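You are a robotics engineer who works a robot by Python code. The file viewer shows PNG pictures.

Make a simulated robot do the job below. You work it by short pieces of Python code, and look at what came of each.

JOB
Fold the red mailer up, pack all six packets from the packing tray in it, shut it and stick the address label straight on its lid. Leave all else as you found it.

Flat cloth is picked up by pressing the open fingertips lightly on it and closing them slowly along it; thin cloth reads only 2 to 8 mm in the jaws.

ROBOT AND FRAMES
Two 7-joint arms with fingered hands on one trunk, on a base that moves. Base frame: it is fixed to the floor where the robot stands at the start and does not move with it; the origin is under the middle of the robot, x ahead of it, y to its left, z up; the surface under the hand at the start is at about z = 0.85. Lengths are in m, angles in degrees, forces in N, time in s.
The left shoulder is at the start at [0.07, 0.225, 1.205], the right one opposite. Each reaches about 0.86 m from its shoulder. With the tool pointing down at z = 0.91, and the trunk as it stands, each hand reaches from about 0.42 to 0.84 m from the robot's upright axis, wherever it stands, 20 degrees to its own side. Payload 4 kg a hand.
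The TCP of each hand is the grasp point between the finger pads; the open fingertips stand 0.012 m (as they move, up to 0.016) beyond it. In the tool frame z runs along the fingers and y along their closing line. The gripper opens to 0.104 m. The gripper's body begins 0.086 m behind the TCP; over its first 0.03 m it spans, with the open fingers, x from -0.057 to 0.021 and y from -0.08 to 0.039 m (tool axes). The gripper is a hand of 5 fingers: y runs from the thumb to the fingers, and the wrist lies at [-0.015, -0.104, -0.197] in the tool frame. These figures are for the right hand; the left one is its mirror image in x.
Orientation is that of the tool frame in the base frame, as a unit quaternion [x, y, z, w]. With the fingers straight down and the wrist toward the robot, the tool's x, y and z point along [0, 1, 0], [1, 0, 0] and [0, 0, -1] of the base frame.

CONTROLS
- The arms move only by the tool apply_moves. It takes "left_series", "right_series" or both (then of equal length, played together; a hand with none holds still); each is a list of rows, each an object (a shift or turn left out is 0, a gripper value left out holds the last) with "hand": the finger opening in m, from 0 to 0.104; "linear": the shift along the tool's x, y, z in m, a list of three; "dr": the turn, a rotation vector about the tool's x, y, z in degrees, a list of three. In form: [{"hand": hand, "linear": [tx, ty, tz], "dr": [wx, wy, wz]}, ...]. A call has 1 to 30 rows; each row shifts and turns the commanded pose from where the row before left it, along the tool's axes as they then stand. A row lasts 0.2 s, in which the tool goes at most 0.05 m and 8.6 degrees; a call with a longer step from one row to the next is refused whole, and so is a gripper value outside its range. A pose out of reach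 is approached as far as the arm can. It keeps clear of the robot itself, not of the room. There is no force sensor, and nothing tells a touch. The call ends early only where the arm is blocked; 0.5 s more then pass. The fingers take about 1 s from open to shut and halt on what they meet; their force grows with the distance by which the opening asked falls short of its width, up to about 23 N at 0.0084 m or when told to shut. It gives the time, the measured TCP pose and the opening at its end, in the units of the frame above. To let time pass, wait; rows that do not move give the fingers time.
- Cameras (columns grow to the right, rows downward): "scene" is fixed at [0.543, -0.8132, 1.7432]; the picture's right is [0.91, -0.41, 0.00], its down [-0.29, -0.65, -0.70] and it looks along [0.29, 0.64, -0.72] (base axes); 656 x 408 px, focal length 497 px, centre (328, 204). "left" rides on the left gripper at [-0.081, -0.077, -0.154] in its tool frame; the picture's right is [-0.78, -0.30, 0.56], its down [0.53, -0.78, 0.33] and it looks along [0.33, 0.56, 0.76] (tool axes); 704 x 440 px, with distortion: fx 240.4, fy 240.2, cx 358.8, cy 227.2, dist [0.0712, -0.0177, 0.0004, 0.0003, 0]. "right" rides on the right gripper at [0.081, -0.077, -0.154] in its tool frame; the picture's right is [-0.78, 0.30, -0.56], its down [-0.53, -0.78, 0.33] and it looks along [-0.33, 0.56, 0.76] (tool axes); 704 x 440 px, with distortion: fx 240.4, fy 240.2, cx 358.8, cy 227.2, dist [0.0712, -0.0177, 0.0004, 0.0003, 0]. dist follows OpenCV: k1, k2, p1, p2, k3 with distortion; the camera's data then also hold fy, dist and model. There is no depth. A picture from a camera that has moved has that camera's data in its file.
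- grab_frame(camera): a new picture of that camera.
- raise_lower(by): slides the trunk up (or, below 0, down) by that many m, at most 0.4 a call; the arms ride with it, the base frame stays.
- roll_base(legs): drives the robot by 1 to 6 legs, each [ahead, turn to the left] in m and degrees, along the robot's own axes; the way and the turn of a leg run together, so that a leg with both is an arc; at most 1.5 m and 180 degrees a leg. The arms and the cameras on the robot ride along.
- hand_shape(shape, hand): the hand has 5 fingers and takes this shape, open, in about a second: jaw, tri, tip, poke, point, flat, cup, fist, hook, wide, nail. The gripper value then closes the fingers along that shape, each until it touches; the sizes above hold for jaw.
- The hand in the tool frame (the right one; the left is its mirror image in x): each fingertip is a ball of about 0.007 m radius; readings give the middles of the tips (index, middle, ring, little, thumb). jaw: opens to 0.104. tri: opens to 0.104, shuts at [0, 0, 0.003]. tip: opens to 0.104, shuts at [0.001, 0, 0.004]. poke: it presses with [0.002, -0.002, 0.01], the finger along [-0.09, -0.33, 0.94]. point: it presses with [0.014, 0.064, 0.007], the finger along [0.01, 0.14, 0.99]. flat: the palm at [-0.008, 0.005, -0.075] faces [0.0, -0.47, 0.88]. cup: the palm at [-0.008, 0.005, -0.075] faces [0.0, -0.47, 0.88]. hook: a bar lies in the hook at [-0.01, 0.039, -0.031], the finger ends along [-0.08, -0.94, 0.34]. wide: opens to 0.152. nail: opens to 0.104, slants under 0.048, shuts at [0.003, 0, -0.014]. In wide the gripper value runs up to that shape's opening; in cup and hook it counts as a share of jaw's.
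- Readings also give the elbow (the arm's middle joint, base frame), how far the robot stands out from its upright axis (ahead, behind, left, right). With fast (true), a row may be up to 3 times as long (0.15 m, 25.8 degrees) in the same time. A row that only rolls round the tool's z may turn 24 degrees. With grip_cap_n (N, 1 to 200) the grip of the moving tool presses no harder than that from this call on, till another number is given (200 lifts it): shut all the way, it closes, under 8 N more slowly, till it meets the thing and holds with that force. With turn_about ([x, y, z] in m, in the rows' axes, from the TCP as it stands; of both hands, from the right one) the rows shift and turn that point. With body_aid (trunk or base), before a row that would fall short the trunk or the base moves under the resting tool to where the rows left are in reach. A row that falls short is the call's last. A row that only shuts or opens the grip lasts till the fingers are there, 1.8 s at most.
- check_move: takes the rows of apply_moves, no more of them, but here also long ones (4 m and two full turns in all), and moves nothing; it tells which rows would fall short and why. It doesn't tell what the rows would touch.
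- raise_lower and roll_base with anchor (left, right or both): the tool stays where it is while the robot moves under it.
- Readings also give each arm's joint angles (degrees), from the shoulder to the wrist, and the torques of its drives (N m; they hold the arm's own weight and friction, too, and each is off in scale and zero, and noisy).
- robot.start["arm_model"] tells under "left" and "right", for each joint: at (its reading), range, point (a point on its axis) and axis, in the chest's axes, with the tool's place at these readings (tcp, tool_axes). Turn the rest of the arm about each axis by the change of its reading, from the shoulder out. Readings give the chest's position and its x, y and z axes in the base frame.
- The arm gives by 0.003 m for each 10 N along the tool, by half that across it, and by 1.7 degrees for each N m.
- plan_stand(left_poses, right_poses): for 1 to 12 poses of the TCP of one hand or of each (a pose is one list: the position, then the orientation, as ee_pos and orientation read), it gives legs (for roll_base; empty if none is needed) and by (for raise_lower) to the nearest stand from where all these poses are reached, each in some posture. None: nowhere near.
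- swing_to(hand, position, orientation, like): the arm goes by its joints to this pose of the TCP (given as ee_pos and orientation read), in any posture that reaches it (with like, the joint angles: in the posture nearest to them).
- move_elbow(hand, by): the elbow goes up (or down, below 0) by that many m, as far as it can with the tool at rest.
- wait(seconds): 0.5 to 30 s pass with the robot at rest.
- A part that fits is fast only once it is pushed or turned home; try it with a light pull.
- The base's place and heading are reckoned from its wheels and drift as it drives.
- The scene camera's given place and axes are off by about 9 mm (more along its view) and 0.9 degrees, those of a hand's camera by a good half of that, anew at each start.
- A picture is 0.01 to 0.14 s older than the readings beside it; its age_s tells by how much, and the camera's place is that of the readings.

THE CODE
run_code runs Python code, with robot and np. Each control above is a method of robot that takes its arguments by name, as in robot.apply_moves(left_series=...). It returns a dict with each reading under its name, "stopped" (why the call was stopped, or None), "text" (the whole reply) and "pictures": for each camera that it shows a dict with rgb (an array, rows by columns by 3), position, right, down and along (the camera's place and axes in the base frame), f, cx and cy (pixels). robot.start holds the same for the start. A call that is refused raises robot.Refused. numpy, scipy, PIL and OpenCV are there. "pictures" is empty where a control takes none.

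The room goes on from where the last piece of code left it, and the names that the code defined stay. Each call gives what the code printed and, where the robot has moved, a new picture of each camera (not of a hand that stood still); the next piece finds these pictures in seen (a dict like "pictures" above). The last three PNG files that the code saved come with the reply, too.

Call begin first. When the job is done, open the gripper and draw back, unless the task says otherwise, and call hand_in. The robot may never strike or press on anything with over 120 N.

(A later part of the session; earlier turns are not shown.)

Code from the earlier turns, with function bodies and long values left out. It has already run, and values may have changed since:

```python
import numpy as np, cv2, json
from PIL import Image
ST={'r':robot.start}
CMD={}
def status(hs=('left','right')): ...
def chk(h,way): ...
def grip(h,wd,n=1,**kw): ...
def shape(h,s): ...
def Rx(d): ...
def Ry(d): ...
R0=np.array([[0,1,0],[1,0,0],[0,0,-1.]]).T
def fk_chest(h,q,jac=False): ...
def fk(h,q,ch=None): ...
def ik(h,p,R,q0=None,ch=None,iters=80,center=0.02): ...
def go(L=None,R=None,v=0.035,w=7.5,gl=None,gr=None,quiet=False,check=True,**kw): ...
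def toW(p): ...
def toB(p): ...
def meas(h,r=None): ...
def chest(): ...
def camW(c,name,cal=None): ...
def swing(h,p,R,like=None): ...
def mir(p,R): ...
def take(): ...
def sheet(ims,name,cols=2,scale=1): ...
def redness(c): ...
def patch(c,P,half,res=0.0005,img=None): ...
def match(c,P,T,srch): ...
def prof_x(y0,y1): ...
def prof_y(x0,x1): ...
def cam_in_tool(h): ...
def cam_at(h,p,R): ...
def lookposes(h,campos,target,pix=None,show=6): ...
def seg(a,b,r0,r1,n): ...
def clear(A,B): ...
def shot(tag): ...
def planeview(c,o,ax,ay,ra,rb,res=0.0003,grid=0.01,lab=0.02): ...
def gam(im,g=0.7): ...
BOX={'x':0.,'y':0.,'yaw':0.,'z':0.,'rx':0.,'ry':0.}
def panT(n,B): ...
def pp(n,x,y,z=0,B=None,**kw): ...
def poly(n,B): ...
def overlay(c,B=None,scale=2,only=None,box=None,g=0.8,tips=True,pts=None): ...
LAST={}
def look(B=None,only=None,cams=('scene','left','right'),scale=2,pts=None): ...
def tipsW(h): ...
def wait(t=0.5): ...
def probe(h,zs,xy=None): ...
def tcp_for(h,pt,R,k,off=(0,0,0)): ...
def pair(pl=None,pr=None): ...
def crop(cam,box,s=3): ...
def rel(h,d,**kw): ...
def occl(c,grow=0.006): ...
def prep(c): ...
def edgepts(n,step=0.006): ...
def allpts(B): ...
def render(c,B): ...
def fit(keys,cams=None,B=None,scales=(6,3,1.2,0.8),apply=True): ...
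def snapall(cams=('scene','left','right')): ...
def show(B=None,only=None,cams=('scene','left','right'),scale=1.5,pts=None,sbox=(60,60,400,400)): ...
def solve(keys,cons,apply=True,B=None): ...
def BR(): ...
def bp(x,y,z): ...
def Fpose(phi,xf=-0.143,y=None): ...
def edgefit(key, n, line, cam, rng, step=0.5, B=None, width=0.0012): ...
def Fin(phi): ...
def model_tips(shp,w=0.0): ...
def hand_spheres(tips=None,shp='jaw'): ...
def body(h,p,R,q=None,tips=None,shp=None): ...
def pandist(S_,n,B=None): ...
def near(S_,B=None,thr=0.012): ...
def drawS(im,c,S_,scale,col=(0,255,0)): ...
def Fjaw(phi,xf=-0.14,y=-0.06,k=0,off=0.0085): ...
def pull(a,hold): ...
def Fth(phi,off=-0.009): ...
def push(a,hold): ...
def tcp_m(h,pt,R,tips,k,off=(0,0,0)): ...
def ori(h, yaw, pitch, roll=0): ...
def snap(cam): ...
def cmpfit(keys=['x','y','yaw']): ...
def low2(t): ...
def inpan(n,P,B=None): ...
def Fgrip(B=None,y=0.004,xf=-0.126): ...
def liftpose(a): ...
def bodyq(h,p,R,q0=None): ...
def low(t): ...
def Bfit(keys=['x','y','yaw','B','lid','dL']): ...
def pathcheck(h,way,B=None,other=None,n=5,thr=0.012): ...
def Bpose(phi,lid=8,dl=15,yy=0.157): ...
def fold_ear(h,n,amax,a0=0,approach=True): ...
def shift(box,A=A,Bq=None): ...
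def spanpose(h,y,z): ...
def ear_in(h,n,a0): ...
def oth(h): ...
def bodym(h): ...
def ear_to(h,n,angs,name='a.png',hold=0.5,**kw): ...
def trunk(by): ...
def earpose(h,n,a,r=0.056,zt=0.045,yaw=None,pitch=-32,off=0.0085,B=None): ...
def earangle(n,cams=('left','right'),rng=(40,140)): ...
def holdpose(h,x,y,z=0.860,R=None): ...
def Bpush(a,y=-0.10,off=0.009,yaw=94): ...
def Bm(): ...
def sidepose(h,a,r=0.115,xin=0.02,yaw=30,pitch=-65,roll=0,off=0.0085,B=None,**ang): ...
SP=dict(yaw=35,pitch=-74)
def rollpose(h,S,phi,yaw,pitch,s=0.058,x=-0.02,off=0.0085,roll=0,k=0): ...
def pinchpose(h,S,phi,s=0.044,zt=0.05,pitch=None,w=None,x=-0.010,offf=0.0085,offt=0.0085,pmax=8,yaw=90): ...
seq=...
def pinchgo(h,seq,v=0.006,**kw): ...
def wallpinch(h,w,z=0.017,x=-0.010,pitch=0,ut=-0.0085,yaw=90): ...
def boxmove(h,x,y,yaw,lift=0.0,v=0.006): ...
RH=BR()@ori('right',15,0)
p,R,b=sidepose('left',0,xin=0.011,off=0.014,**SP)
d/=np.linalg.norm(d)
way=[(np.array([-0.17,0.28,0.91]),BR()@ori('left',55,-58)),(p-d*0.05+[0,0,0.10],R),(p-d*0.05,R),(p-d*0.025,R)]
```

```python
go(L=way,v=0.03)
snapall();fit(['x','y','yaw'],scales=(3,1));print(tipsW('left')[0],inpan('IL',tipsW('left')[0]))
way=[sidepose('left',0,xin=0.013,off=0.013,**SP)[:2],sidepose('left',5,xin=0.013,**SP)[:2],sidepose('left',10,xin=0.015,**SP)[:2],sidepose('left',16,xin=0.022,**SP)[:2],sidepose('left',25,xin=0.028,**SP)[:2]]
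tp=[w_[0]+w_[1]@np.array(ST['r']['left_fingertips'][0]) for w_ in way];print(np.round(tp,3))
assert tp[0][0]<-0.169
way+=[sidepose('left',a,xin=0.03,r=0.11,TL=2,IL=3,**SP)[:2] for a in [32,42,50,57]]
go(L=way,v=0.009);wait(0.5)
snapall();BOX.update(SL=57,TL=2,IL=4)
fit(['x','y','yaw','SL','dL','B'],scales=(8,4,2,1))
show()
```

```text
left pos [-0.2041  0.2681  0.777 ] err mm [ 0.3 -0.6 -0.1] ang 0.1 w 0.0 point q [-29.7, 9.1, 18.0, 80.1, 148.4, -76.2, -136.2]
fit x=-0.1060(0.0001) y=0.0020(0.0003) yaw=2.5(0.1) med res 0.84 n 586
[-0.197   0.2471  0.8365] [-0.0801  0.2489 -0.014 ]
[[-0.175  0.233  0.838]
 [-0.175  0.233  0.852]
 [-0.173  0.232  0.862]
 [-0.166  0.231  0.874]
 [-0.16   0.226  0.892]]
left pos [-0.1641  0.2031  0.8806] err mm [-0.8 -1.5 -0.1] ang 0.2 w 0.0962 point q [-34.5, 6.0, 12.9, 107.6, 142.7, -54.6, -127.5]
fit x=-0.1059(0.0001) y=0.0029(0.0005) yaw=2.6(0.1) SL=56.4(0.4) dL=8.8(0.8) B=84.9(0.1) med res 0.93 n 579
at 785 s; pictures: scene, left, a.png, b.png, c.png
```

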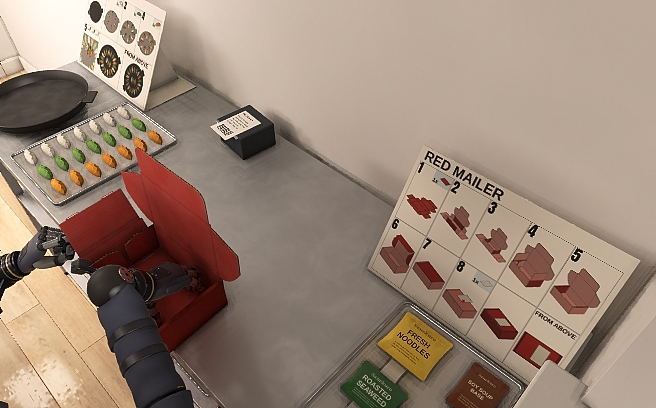

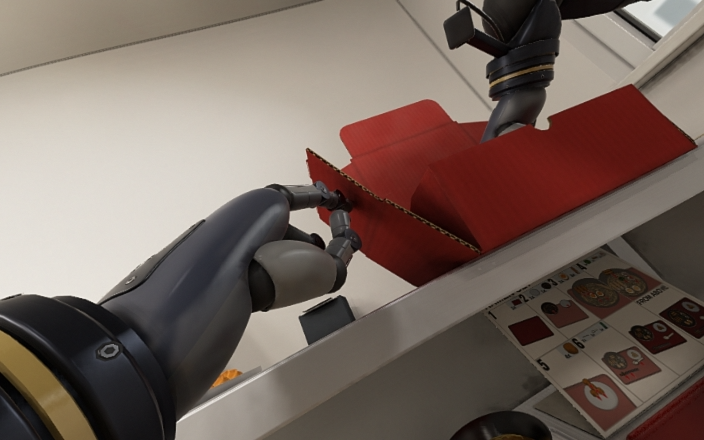

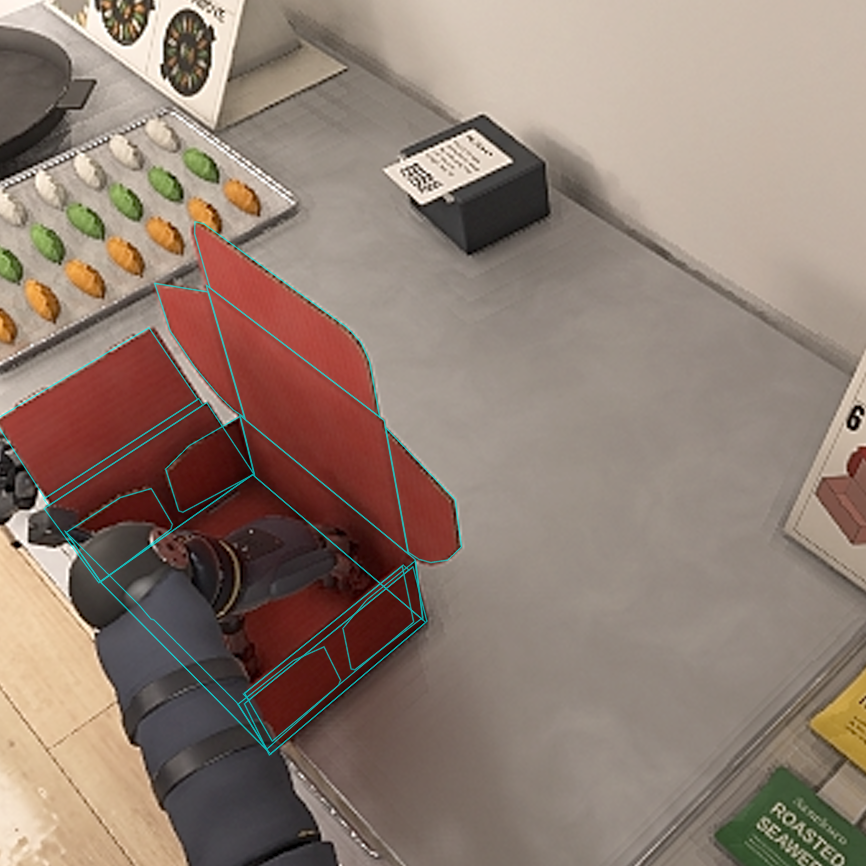

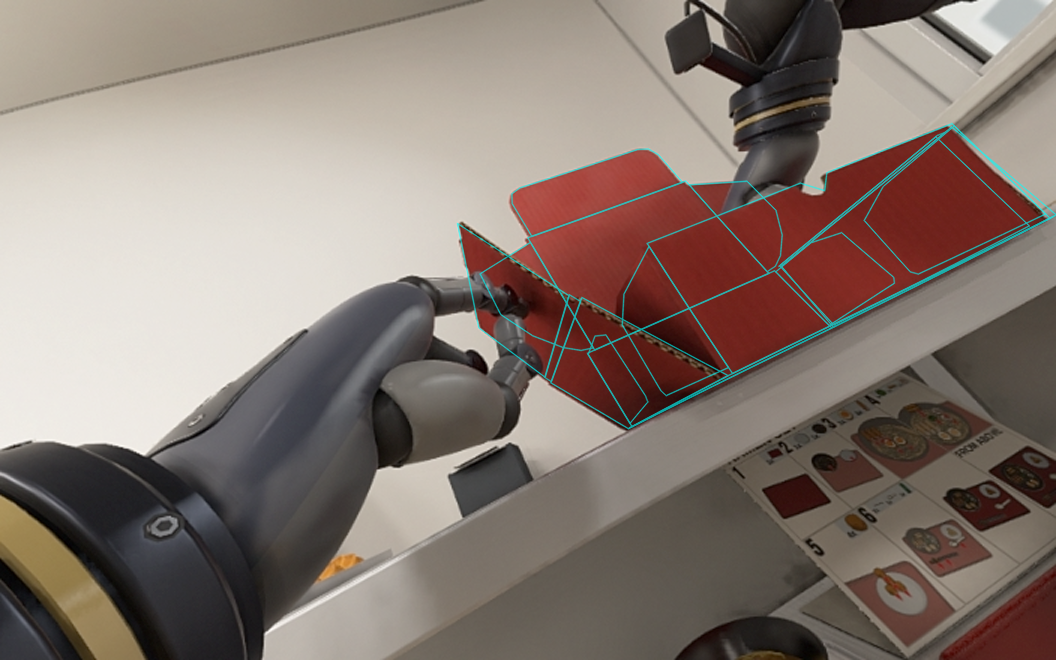

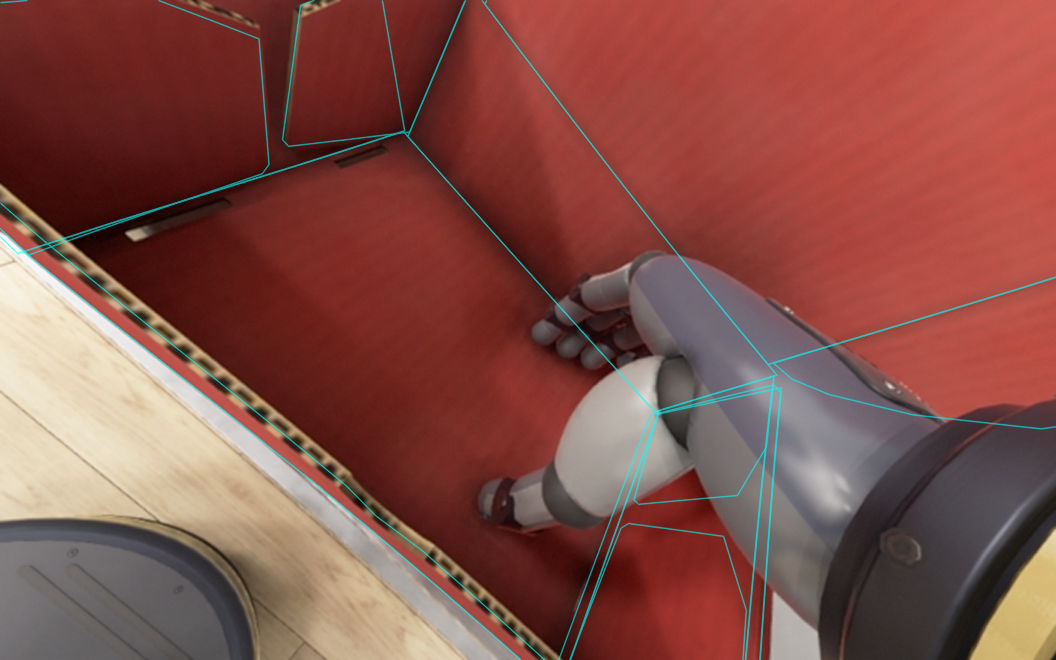

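```python
way=[rollpose('left',58,4,42,-73,s=0.04,x=-0.035)[:2],rollpose('left',62,6,48,-72,s=0.055,x=-0.025)[:2],rollpose('left',68,7,50,-70)[:2],rollpose('left',75,8,52,-68)[:2]]
pathcheck('left',way,thr=-0.05,other=bodym('right'))
go(L=way,v=0.007);wait(0.5)
snapall();BOX.update(SL=75,TL=4,IL=4)
fit(['x','y','yaw','SL','dL','B'],scales=(8,4,2,1));print(inpan('IL',tipsW('left')[0]),ST['r']['left_fingertips'][0])
show(cams=('scene','left'),sbox=(40,120,280,340))
```

```text
left pos [-0.1369  0.1827  0.9311] err mm [ 1.2 -1.2 -0.4] ang 0.4 w 0.0962 point q [-27.7, 24.2, 7.5, 114.4, 137.7, -47.5, -107.7]
fit x=-0.1059(0.0001) y=0.0027(0.0005) yaw=2.6(0.1) SL=75.8(0.5) dL=8.3(0.9) B=85.1(0.1) med res 0.73 n 535
[-0.0183  0.2597 -0.0097] [-0.013, 0.0618, 0.0002]
at 789 s; pictures: scene, left, a.png, b.png
```

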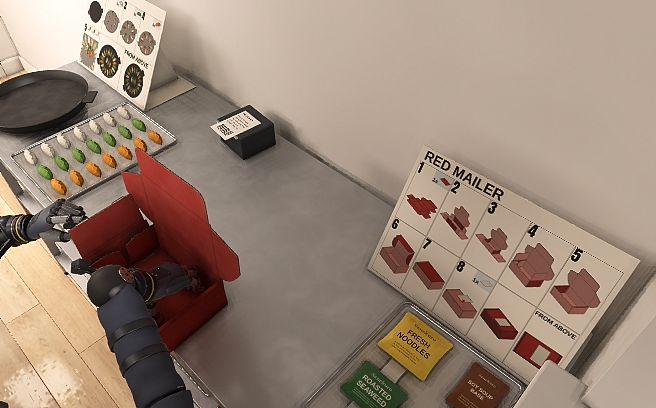

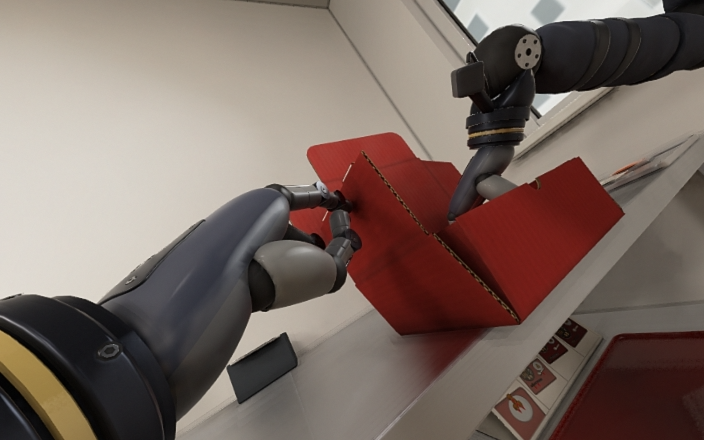

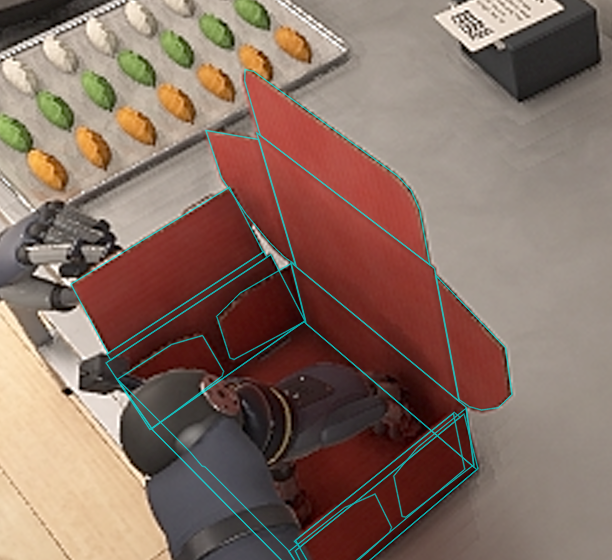

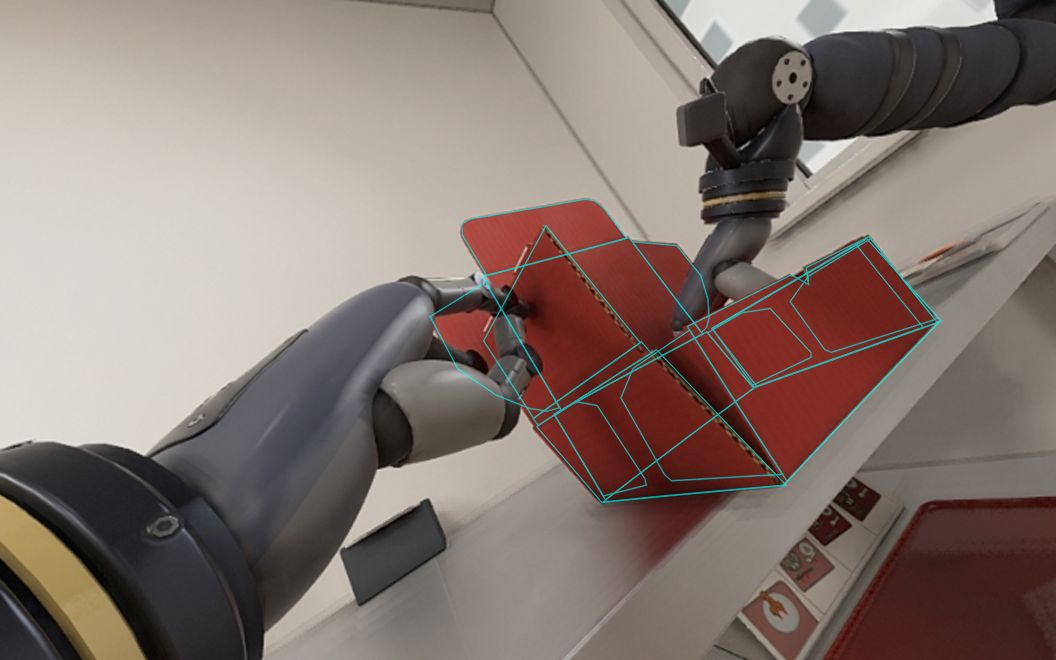

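```python
way=[rollpose('left',*a)[:2] for a in [(86,10,55,-62),(90,20,56,-57),(90,32,58,-50),(90,45,61,-42),(90,58,64,-33),(90,70,66,-25),(90,82,68,-17),(90,95,70,-10),(90,105,70,-8)]]
pathcheck('left',way,thr=-0.05,other=bodym('right'))
print('I-right',min(pandist(bodym('right'),'IL',dict(BOX,SL=93,TL=f/2,IL=f/2)).min() for f in range(20,120,10)))
go(L=way,v=0.008);wait(0.5)
snapall();BOX.update(SL=91,TL=52,IL=52)
fit(['x','y','yaw','dL','B'],scales=(4,2,1));print(inpan('IL',tipsW('left')[0]),ST['r']['left_fingertips'][0])
show(cams=('left','right'))
```

```text
I-right 0.03620093914029651
left pos [-0.1395  0.1167  0.9194] err mm [ 0.6 -1.4  2.1] ang 0.4 w 0.0003 point q [33.4, 57.7, -50.3, 129.9, 67.8, -53.2, -7.7]
fit x=-0.1061(0.0001) y=0.0041(0.0005) yaw=2.7(0.1) dL=7.8(0.7) B=85.1(0.1) med res 0.95 n 536
[-0.0195  0.26   -0.0095] [-0.0129, 0.0621, -0.0003]
at 793 s; pictures: scene, left, a.png, b.png
```

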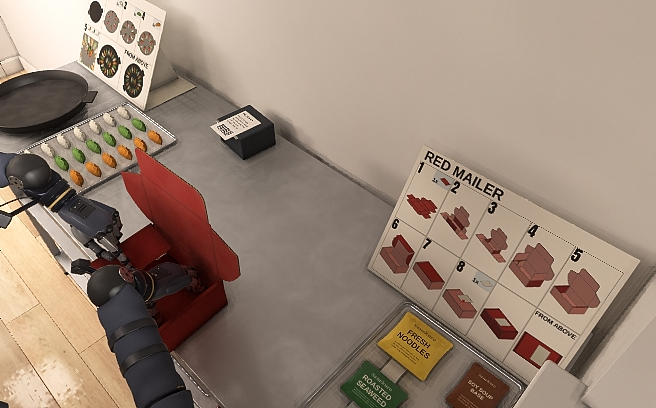

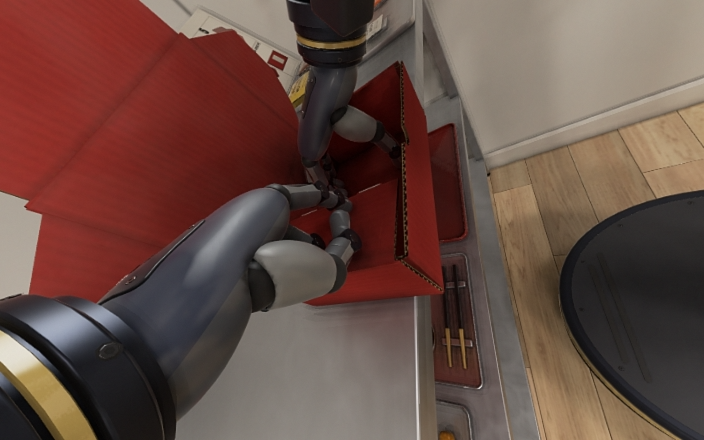

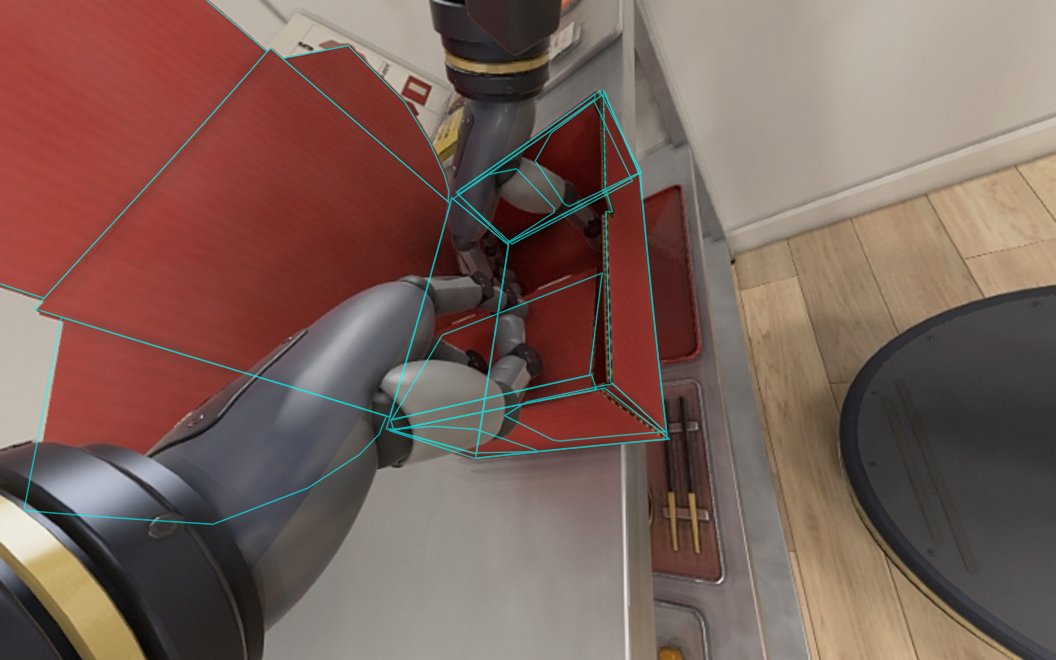

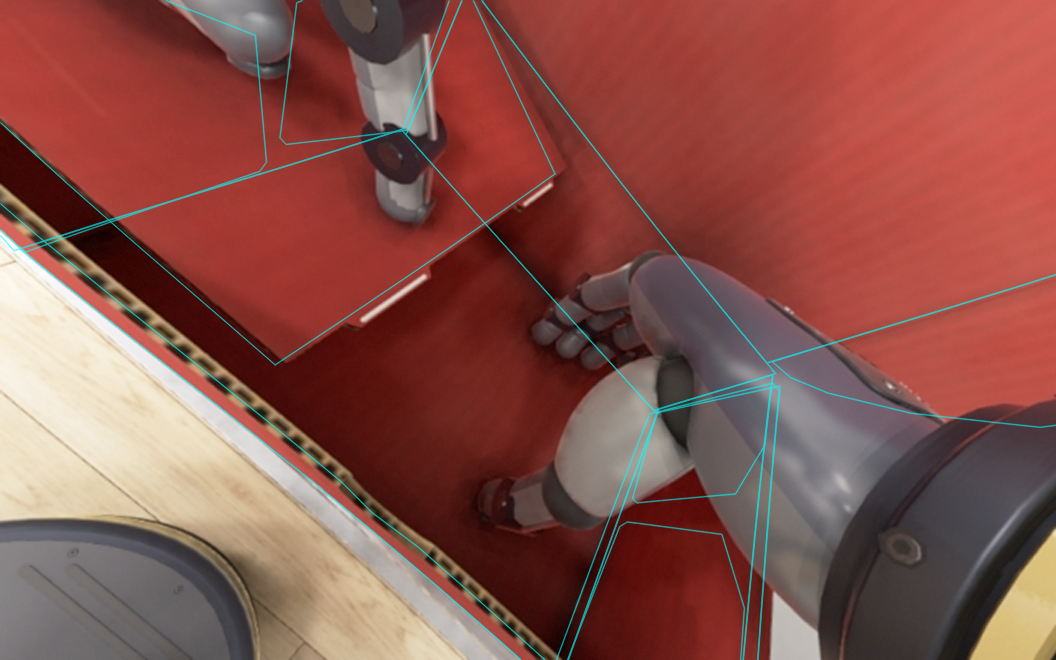

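```python
way=[rollpose('left',*a,off=o)[:2] for a,o in [((90,90,70,-12),0.0085),((84,75,70,-18),0.01),((74,62,70,-25),0.012),((64,55,70,-30),0.02),((60,50,70,-30),0.045)]]
go(L=way,v=0.01,quiet=True);wait(0.5)
shape('left','jaw');grip('left',0.06)
snapall();BOX.update(SL=66,TL=28,IL=28);fit(['x','y','yaw'],scales=(3,1))
Image.fromarray(overlay(LAST['left'],scale=1.3)).save('a.png')
for kw in seq[:8]:
    p,R,b,w,pt=pinchpose('left',**kw)
    q,e,ea,mg=ik('left',p,R,iters=60,center=0.002);Sp=body('left',p,R,q,tips=model_tips('jaw',w),shp='jaw')
    cl=clear(Sp,bodym('right'));print('ik %.4f mg %.0f'%(e,mg),near(Sp,b,0.005),'hands %.3f'%cl);assert cl>0.03
pinchgo('left',seq[:1],v=0.015,quiet=True)
pinchgo('left',seq[1:8]);wait(0.5)
snapall();BOX.update(SL=90,TL=70,IL=70)
fit(['x','y','yaw'],scales=(4,2,1));print(inpan('IL',tipsW('left')[:4]),inpan('SL',tipsW('left')[4]));status()
Image.fromarray(overlay(LAST['right'],scale=1.5)).save('b.png')
```

```text
left jaw [[-0.0062, 0.0583, 0.0027], [0.0105, 0.0551, 0.0044], [0.0266, 0.0491, 0.0021], [0.0446, 0.0469, -0.0149], [-0.0012, -0.0542, 0.003]] 0.0952 None
fit x=-0.1061(0.0001) y=0.0028(0.0004) yaw=2.5(0.1) med res 0.65 n 558
ik 0.0000 mg 34 [] hands 0.127
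ik 0.0000 mg 36 ['IL 0#44'] hands 0.118
ik 0.0000 mg 35 ['IL 0#44'] hands 0.098
ik 0.0000 mg 36 ['SL 5#72', 'IL 0#44'] hands 0.083
ik 0.0000 mg 33 ['eFL 4#72', 'SL 0#72', 'IL -0#44'] hands 0.071
ik 0.0000 mg 30 ['eFL 3#72', 'SL 0#72', 'IL -0#44'] hands 0.070
ik 0.0000 mg 28 ['eFL 3#72', 'SL -0#72', 'IL -0#44'] hands 0.067
ik 0.0000 mg 27 ['eFL 3#72', 'SL -0#72', 'IL -0#44'] hands 0.065
left pos [-0.121   0.1035  0.9057] err mm [-0.2 -1.   1.1] ang 0.2 w 0.0376 jaw q [48.5, 49.6, -61.4, 116.8, 84.2, -62.6, -30.9]
fit x=-0.1061(0.0001) y=0.0029(0.0004) yaw=2.6(0.1) med res 0.66 n 472
[[-0.0156  0.2458 -0.0081]
 [ 0.0009  0.2469 -0.0099]
 [ 0.017   0.2429 -0.0104]
 [ 0.0327  0.2321 -0.017 ]] [-0.0106  0.1691 -0.0074]
left pos [-0.121   0.1037  0.9057] err mm [-0.2 -0.7  1.1] ang 0.1 w 0.033 jaw q [48.5, 49.6, -61.4, 116.8, 84.0, -62.6, -30.9]
right pos [-0.1032 -0.0309  0.8635] err mm [-0.8  0.9 10.1] ang 0.5 w 0.0742 wide q [39.4, 30.8, -67.9, 123.4, 18.0, -84.8, 57.3]
at 808 s; pictures: scene, left, a.png, b.png
```

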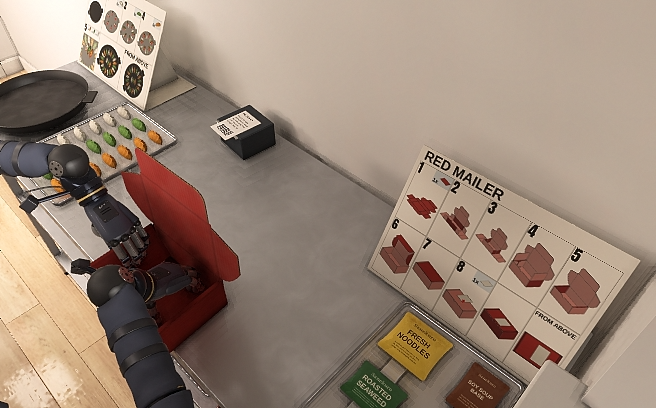

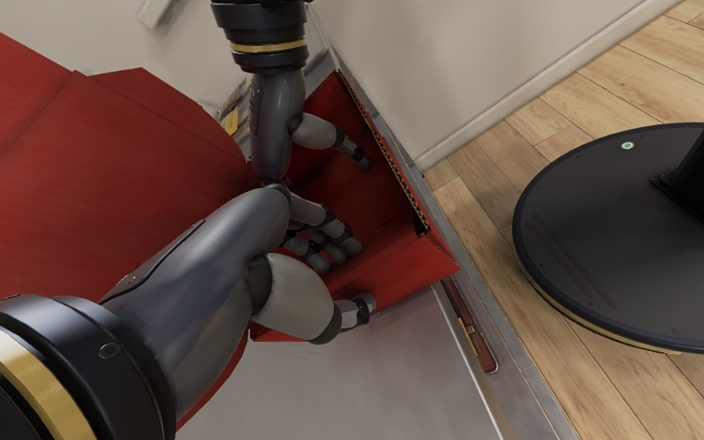

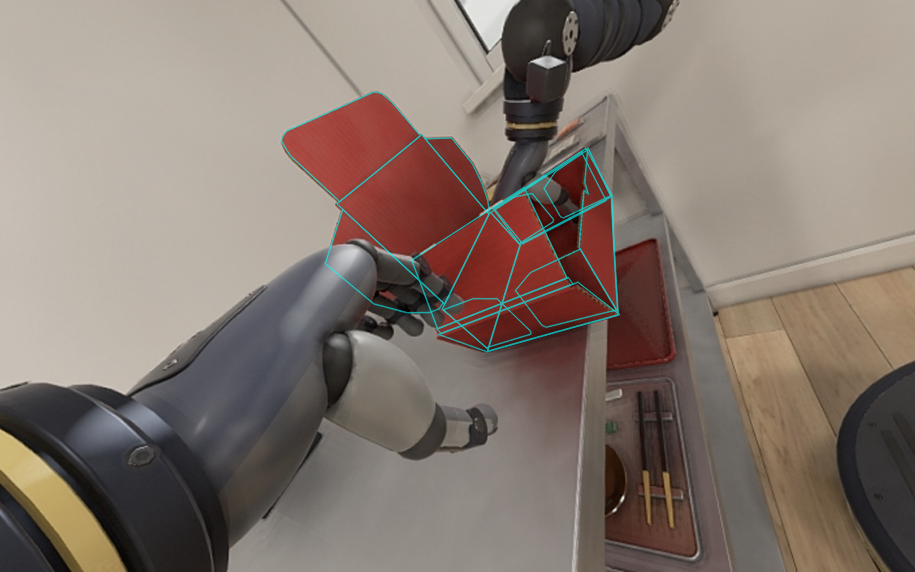

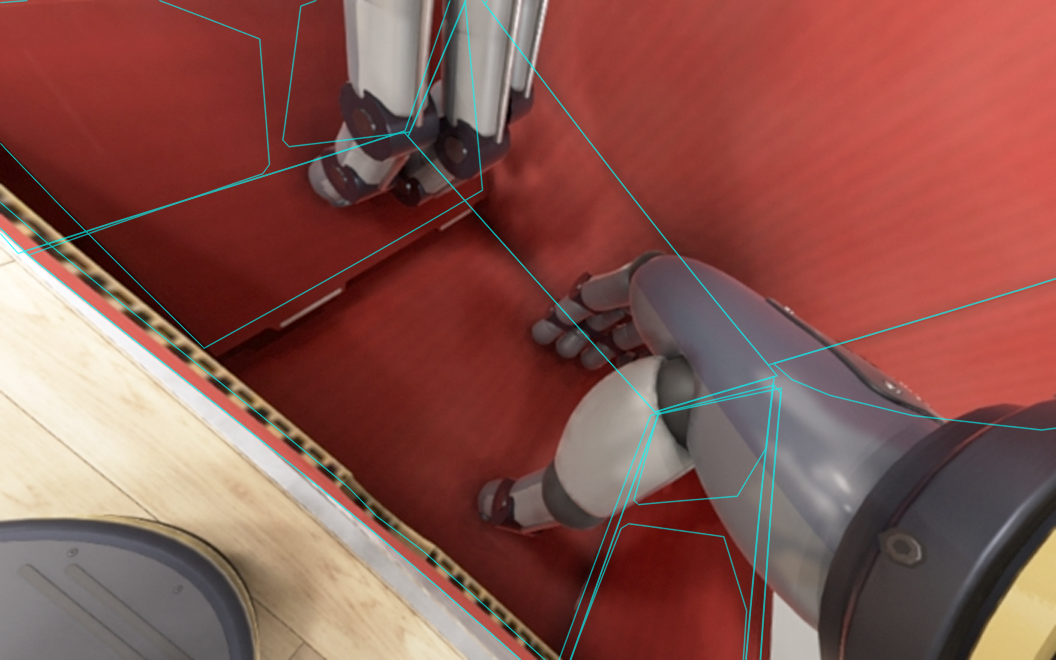

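```python
pinchgo('left',seq[8:11]);wait(0.5);status(['left'])
go(L=[wallpinch('left',0.034,0.044,pitch=3)],gl=[0.034],v=0.004,w=2,quiet=True);wait(0.5)
go(L=[wallpinch('left',0.039,0.017)],gl=[0.039],v=0.005,w=2);wait(0.5)
snapall();Image.fromarray(cv2.resize(gam(LAST['right']['rgb'],0.65)[0:260,0:354],None,fx=2.5,fy=2.5,interpolation=cv2.INTER_CUBIC)).save('a.png')
print(inpan('base',tipsW('left')))
go(L=[wallpinch('left',0.028),wallpinch('left',0.018),wallpinch('left',0.011)],gl=[0.024,0.010,0.0],v=0.002,w=2);wait(1)
snapall();print(inpan('base',tipsW('left')));status()
Image.fromarray(cv2.resize(gam(LAST['right']['rgb'],0.65)[0:260,0:354],None,fx=3.2,fy=3.2,interpolation=cv2.INTER_CUBIC)).save('b.png')
```

```text
left pos [-0.1217  0.1132  0.8992] err mm [-0.3 -3.8  3.6] ang 0.4 w 0.025 jaw q [52.7, 46.5, -65.0, 116.9, 77.9, -70.8, -24.4]
left pos [-0.1214  0.1134  0.8994] err mm [ 0.  -3.6  3.8] ang 0.5 w 0.0228 jaw q [52.7, 46.6, -64.9, 116.9, 77.9, -70.7, -24.4]
left pos [-0.1216  0.1022  0.872 ] err mm [-1.  -0.6  2. ] ang 0.2 w 0.0386 jaw q [46.3, 47.7, -63.8, 114.3, 79.7, -61.5, -31.5]
[[-0.0174  0.0748  0.0179]
 [ 0.0001  0.0752  0.0168]
 [ 0.0156  0.0762  0.0211]
 [ 0.0329  0.0744  0.0326]
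 [-0.0112  0.125   0.0183]]
left pos [-0.1223  0.117   0.8674] err mm [-1.   0.2 -2.6] ang 0.1 w 0.0193 jaw q [45.5, 49.9, -63.2, 114.4, 81.3, -60.9, -33.9]
[[-0.0141  0.105   0.0135]
 [ 0.0007  0.1057  0.0133]
 [ 0.017   0.1056  0.0178]
 [ 0.0325  0.1056  0.0284]
 [-0.0106  0.1247  0.0153]]
left pos [-0.1214  0.1181  0.8673] err mm [-0.2  1.4 -2.7] ang 0.1 w 0.0104 jaw q [45.5, 50.0, -63.2, 114.4, 81.4, -61.0, -33.9]
right pos [-0.103  -0.0307  0.8635] err mm [-0.6  1.  10.1] ang 0.6 w 0.0743 wide q [39.4, 30.9, -67.9, 123.4, 17.9, -84.9, 57.3]
at 817 s; pictures: scene, left, a.png, b.png
```

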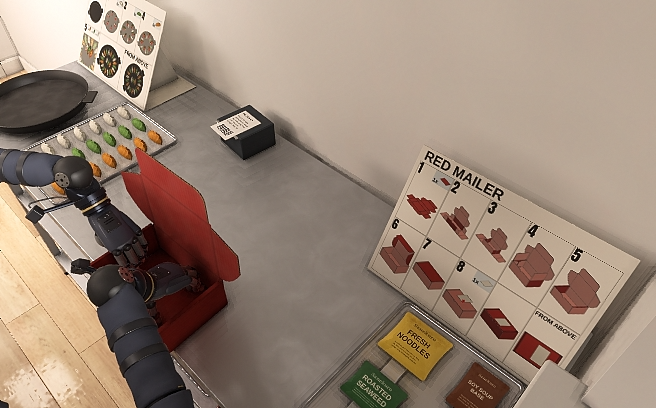

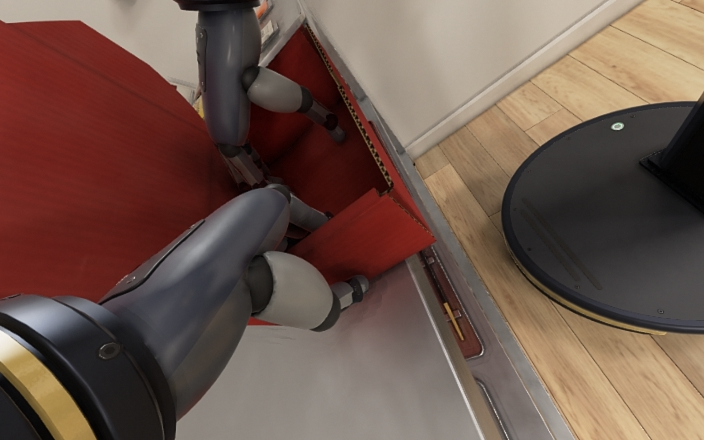

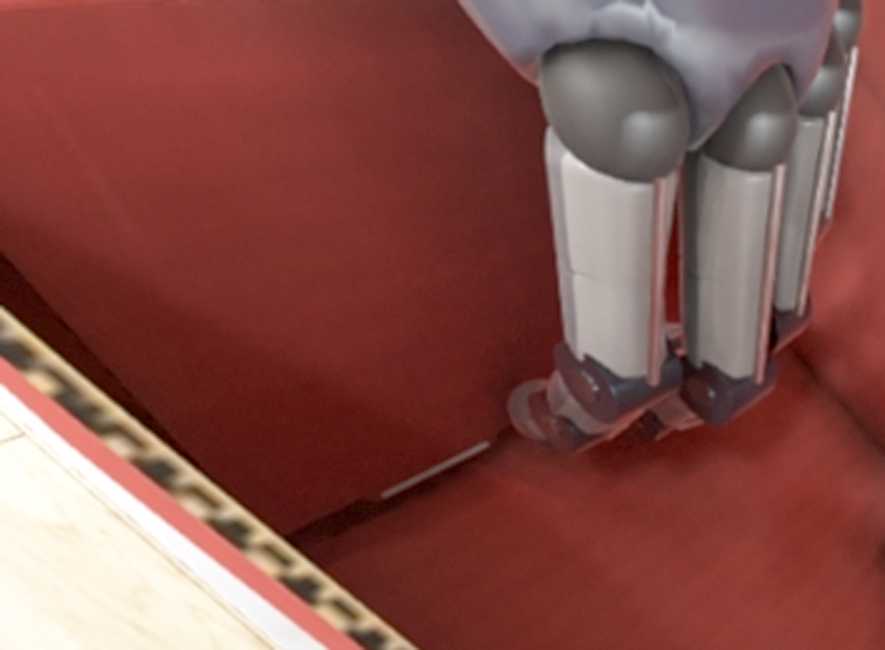

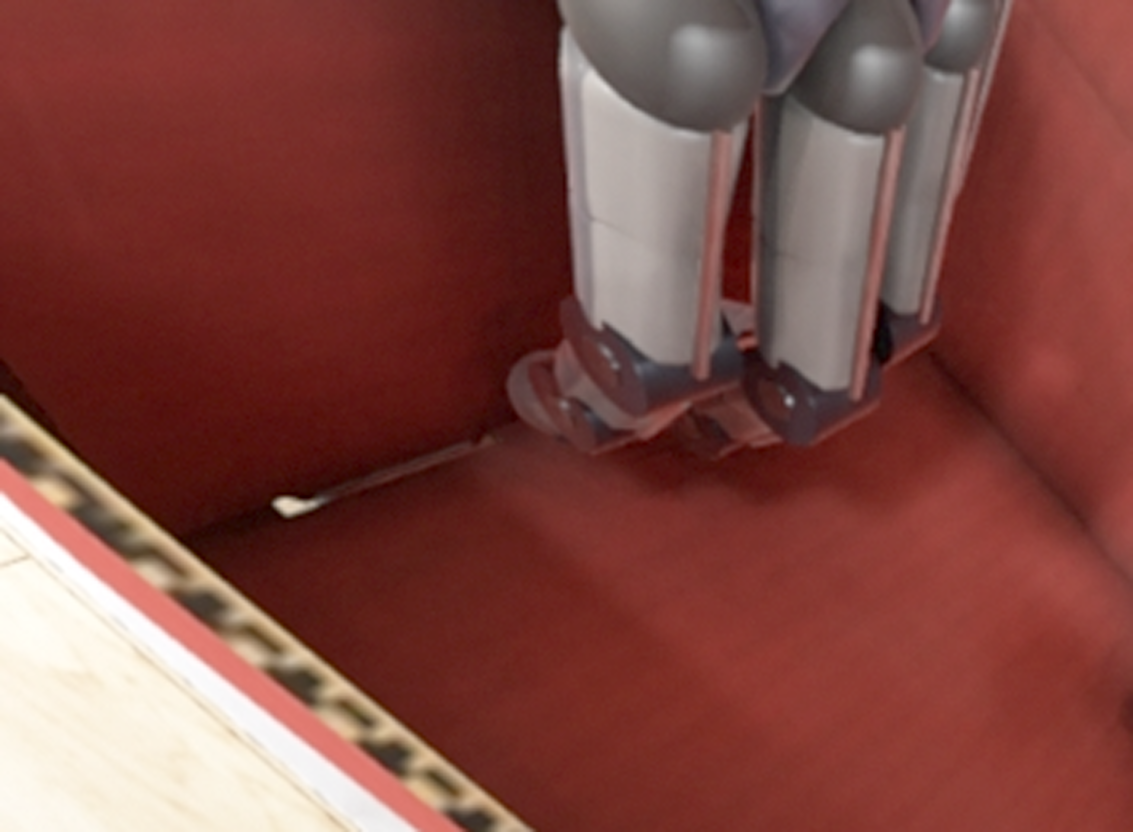

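```python
p,R=CMD['left']
go(L=[(p+BR()@[0,-0.002,0],R)],gl=[0.05],v=0.001,quiet=True);wait(1)
go(L=[(p+BR()@[0,-0.002,0.095],R)],v=0.015,quiet=True);wait(1)
snapall();BOX.update(SL=90,TL=90,IL=90,eFL=90,eBL=90)
fit(['x','y','yaw','F','B','SL','lid','dL','dR'],scales=(4,2,1))
Image.fromarray(cv2.resize(gam(LAST['right']['rgb'],0.65)[0:260,0:354],None,fx=3.2,fy=3.2,interpolation=cv2.INTER_CUBIC)).save('a.png')
Image.fromarray(overlay(LAST['left'],scale=1.5)).save('b.png')
s=LAST['scene']['rgb']
Image.fromarray(cv2.resize(s[140:408,340:656],None,fx=4,fy=4,interpolation=cv2.INTER_CUBIC)).save('c.png')
```

```text
fit x=-0.1074(0.0002) y=0.0039(0.0005) yaw=2.5(0.1) F=93.1(28.4) B=84.4(0.5) SL=89.8(0.7) lid=2.6(0.7) dL=7.6(0.9) dR=-0.5(0.5) med res 1.02 n 487
at 821 s; pictures: scene, left, a.png, b.png, c.png
```

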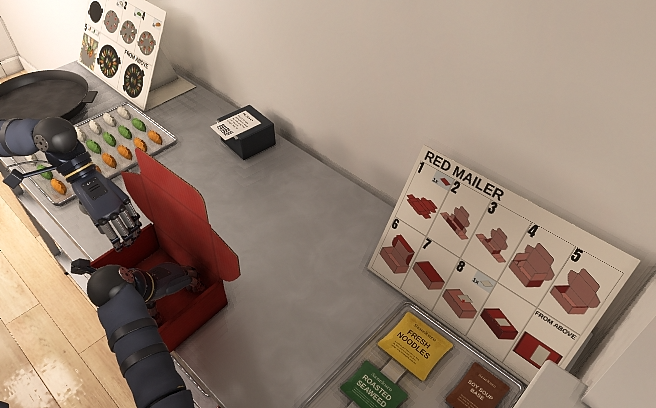

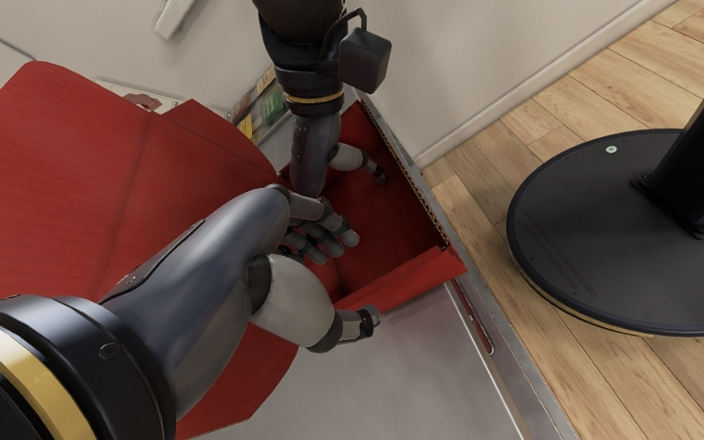

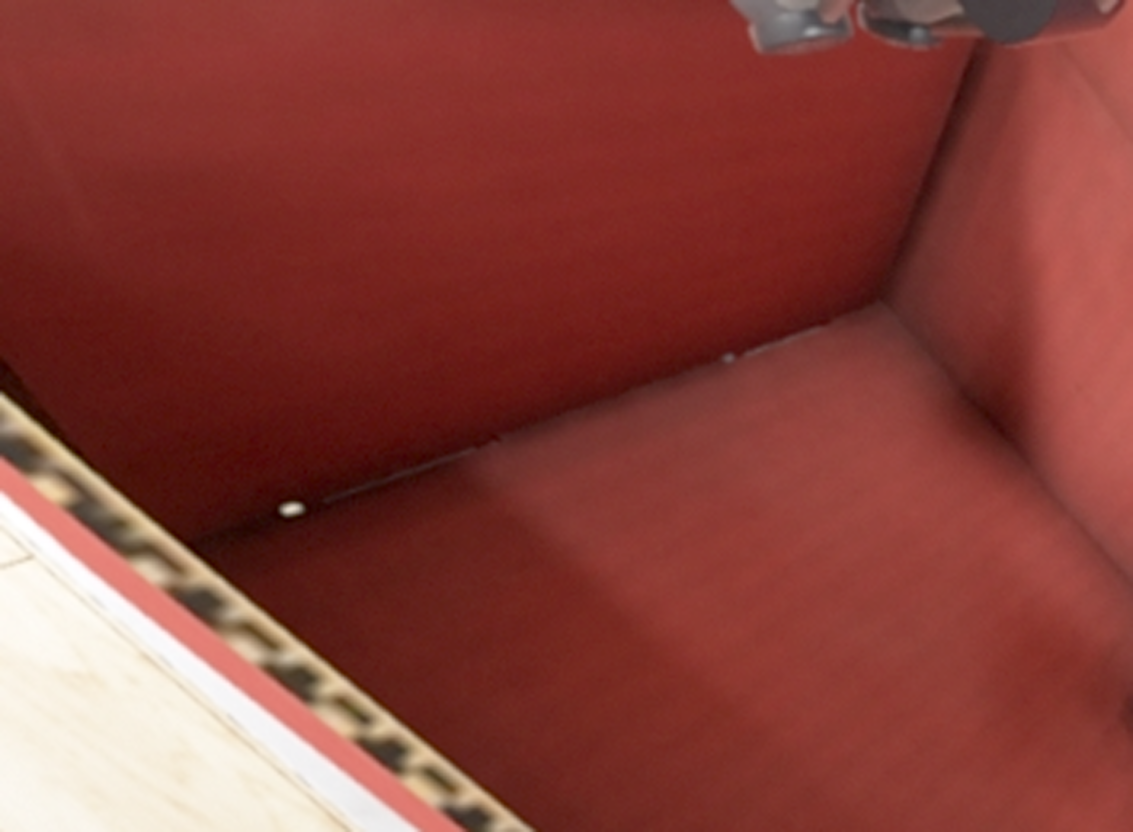

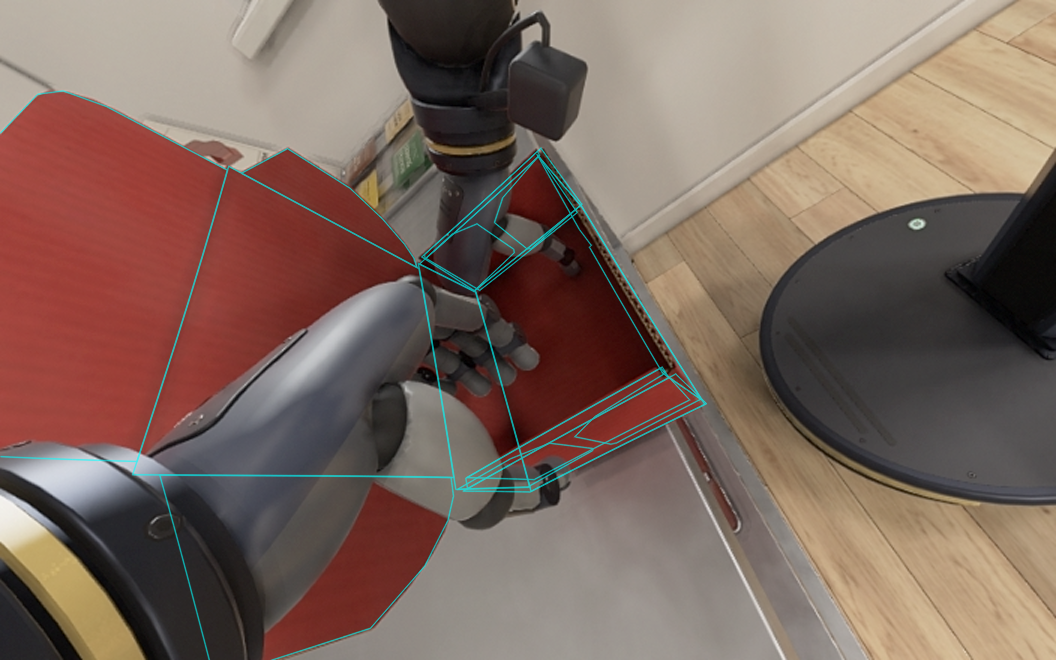

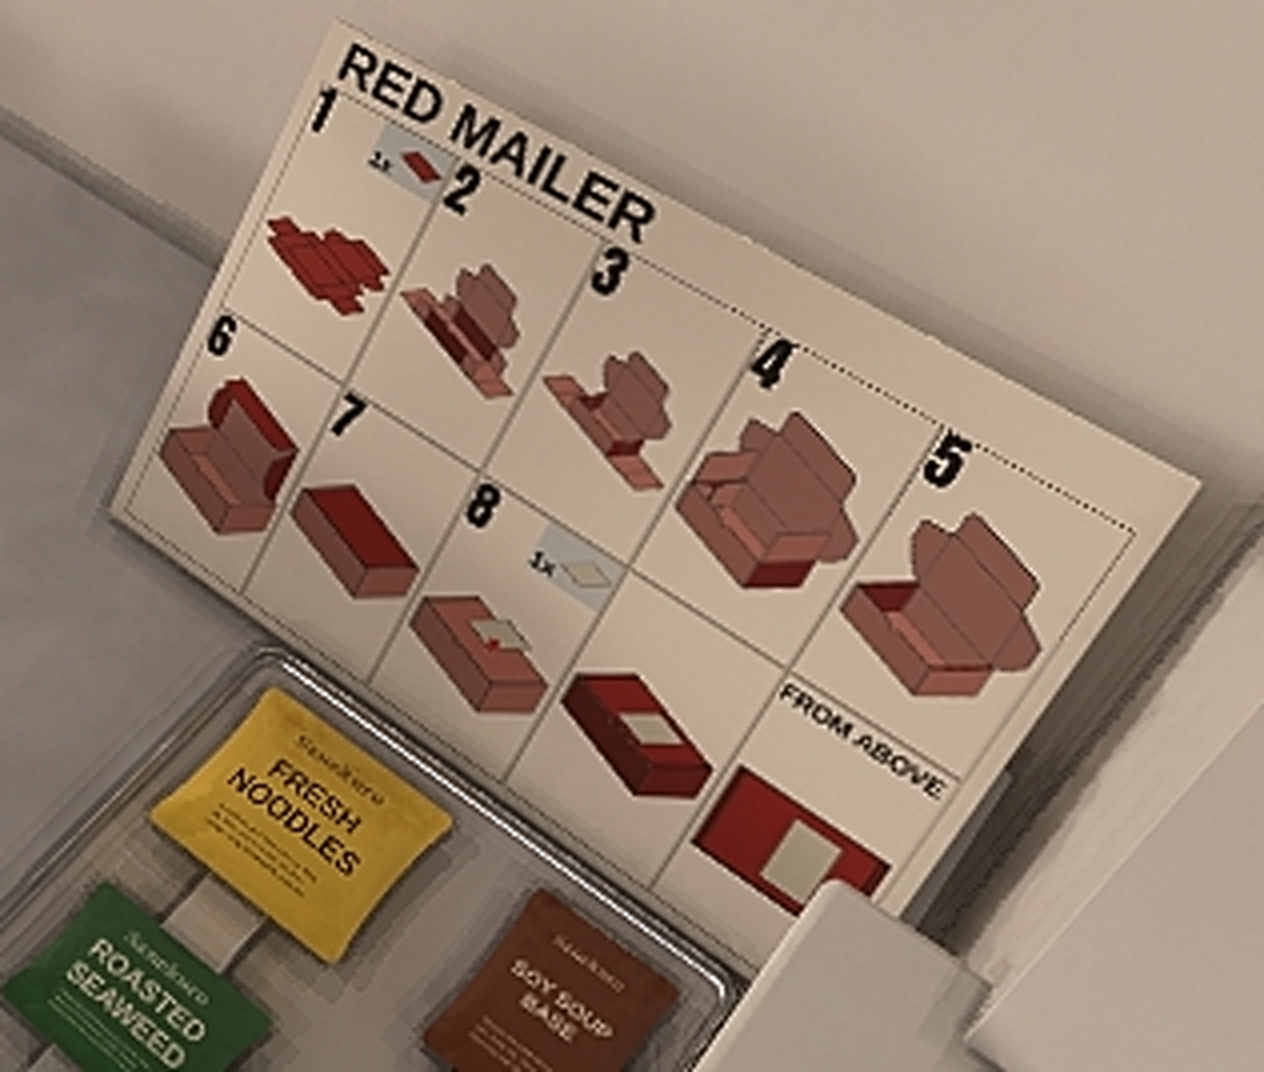

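```python
BOX['F']=87
p,R=CMD['left']
wayL=[(np.array([-0.11,0.22,0.97]),BR()@ori('left',75,-20))]
pathcheck('left',wayL,other=bodym('right'))
go(L=wayL,v=0.025,quiet=True)
R=BR()@R0
go(R=[holdpose('right',0.0,-0.036,0.868,R=RH),holdpose('right',0.0,0.012,0.868,R=R)],v=0.015,quiet=True)
rel('right',[0.075,0,0],v=0.008,quiet=True);wait(0.5)
snapall();BOX['x']+=0.055
fit(['x','y','yaw'],scales=(15,8,3,1));fit(['x','y','yaw','B','lid','F'],scales=(3,1))
show(cams=('scene','left'))
```

```text
fit x=-0.0415(0.0002) y=0.0101(0.0001) yaw=-0.5(0.1) med res 1.08 n 566
fit x=-0.0423(0.0003) y=0.0102(0.0002) yaw=-0.2(0.1) B=82.6(0.6) lid=5.1(0.8) F=88.0(0.3) med res 1.00 n 582
at 827 s; pictures: scene, right, left, a.png, b.png
```

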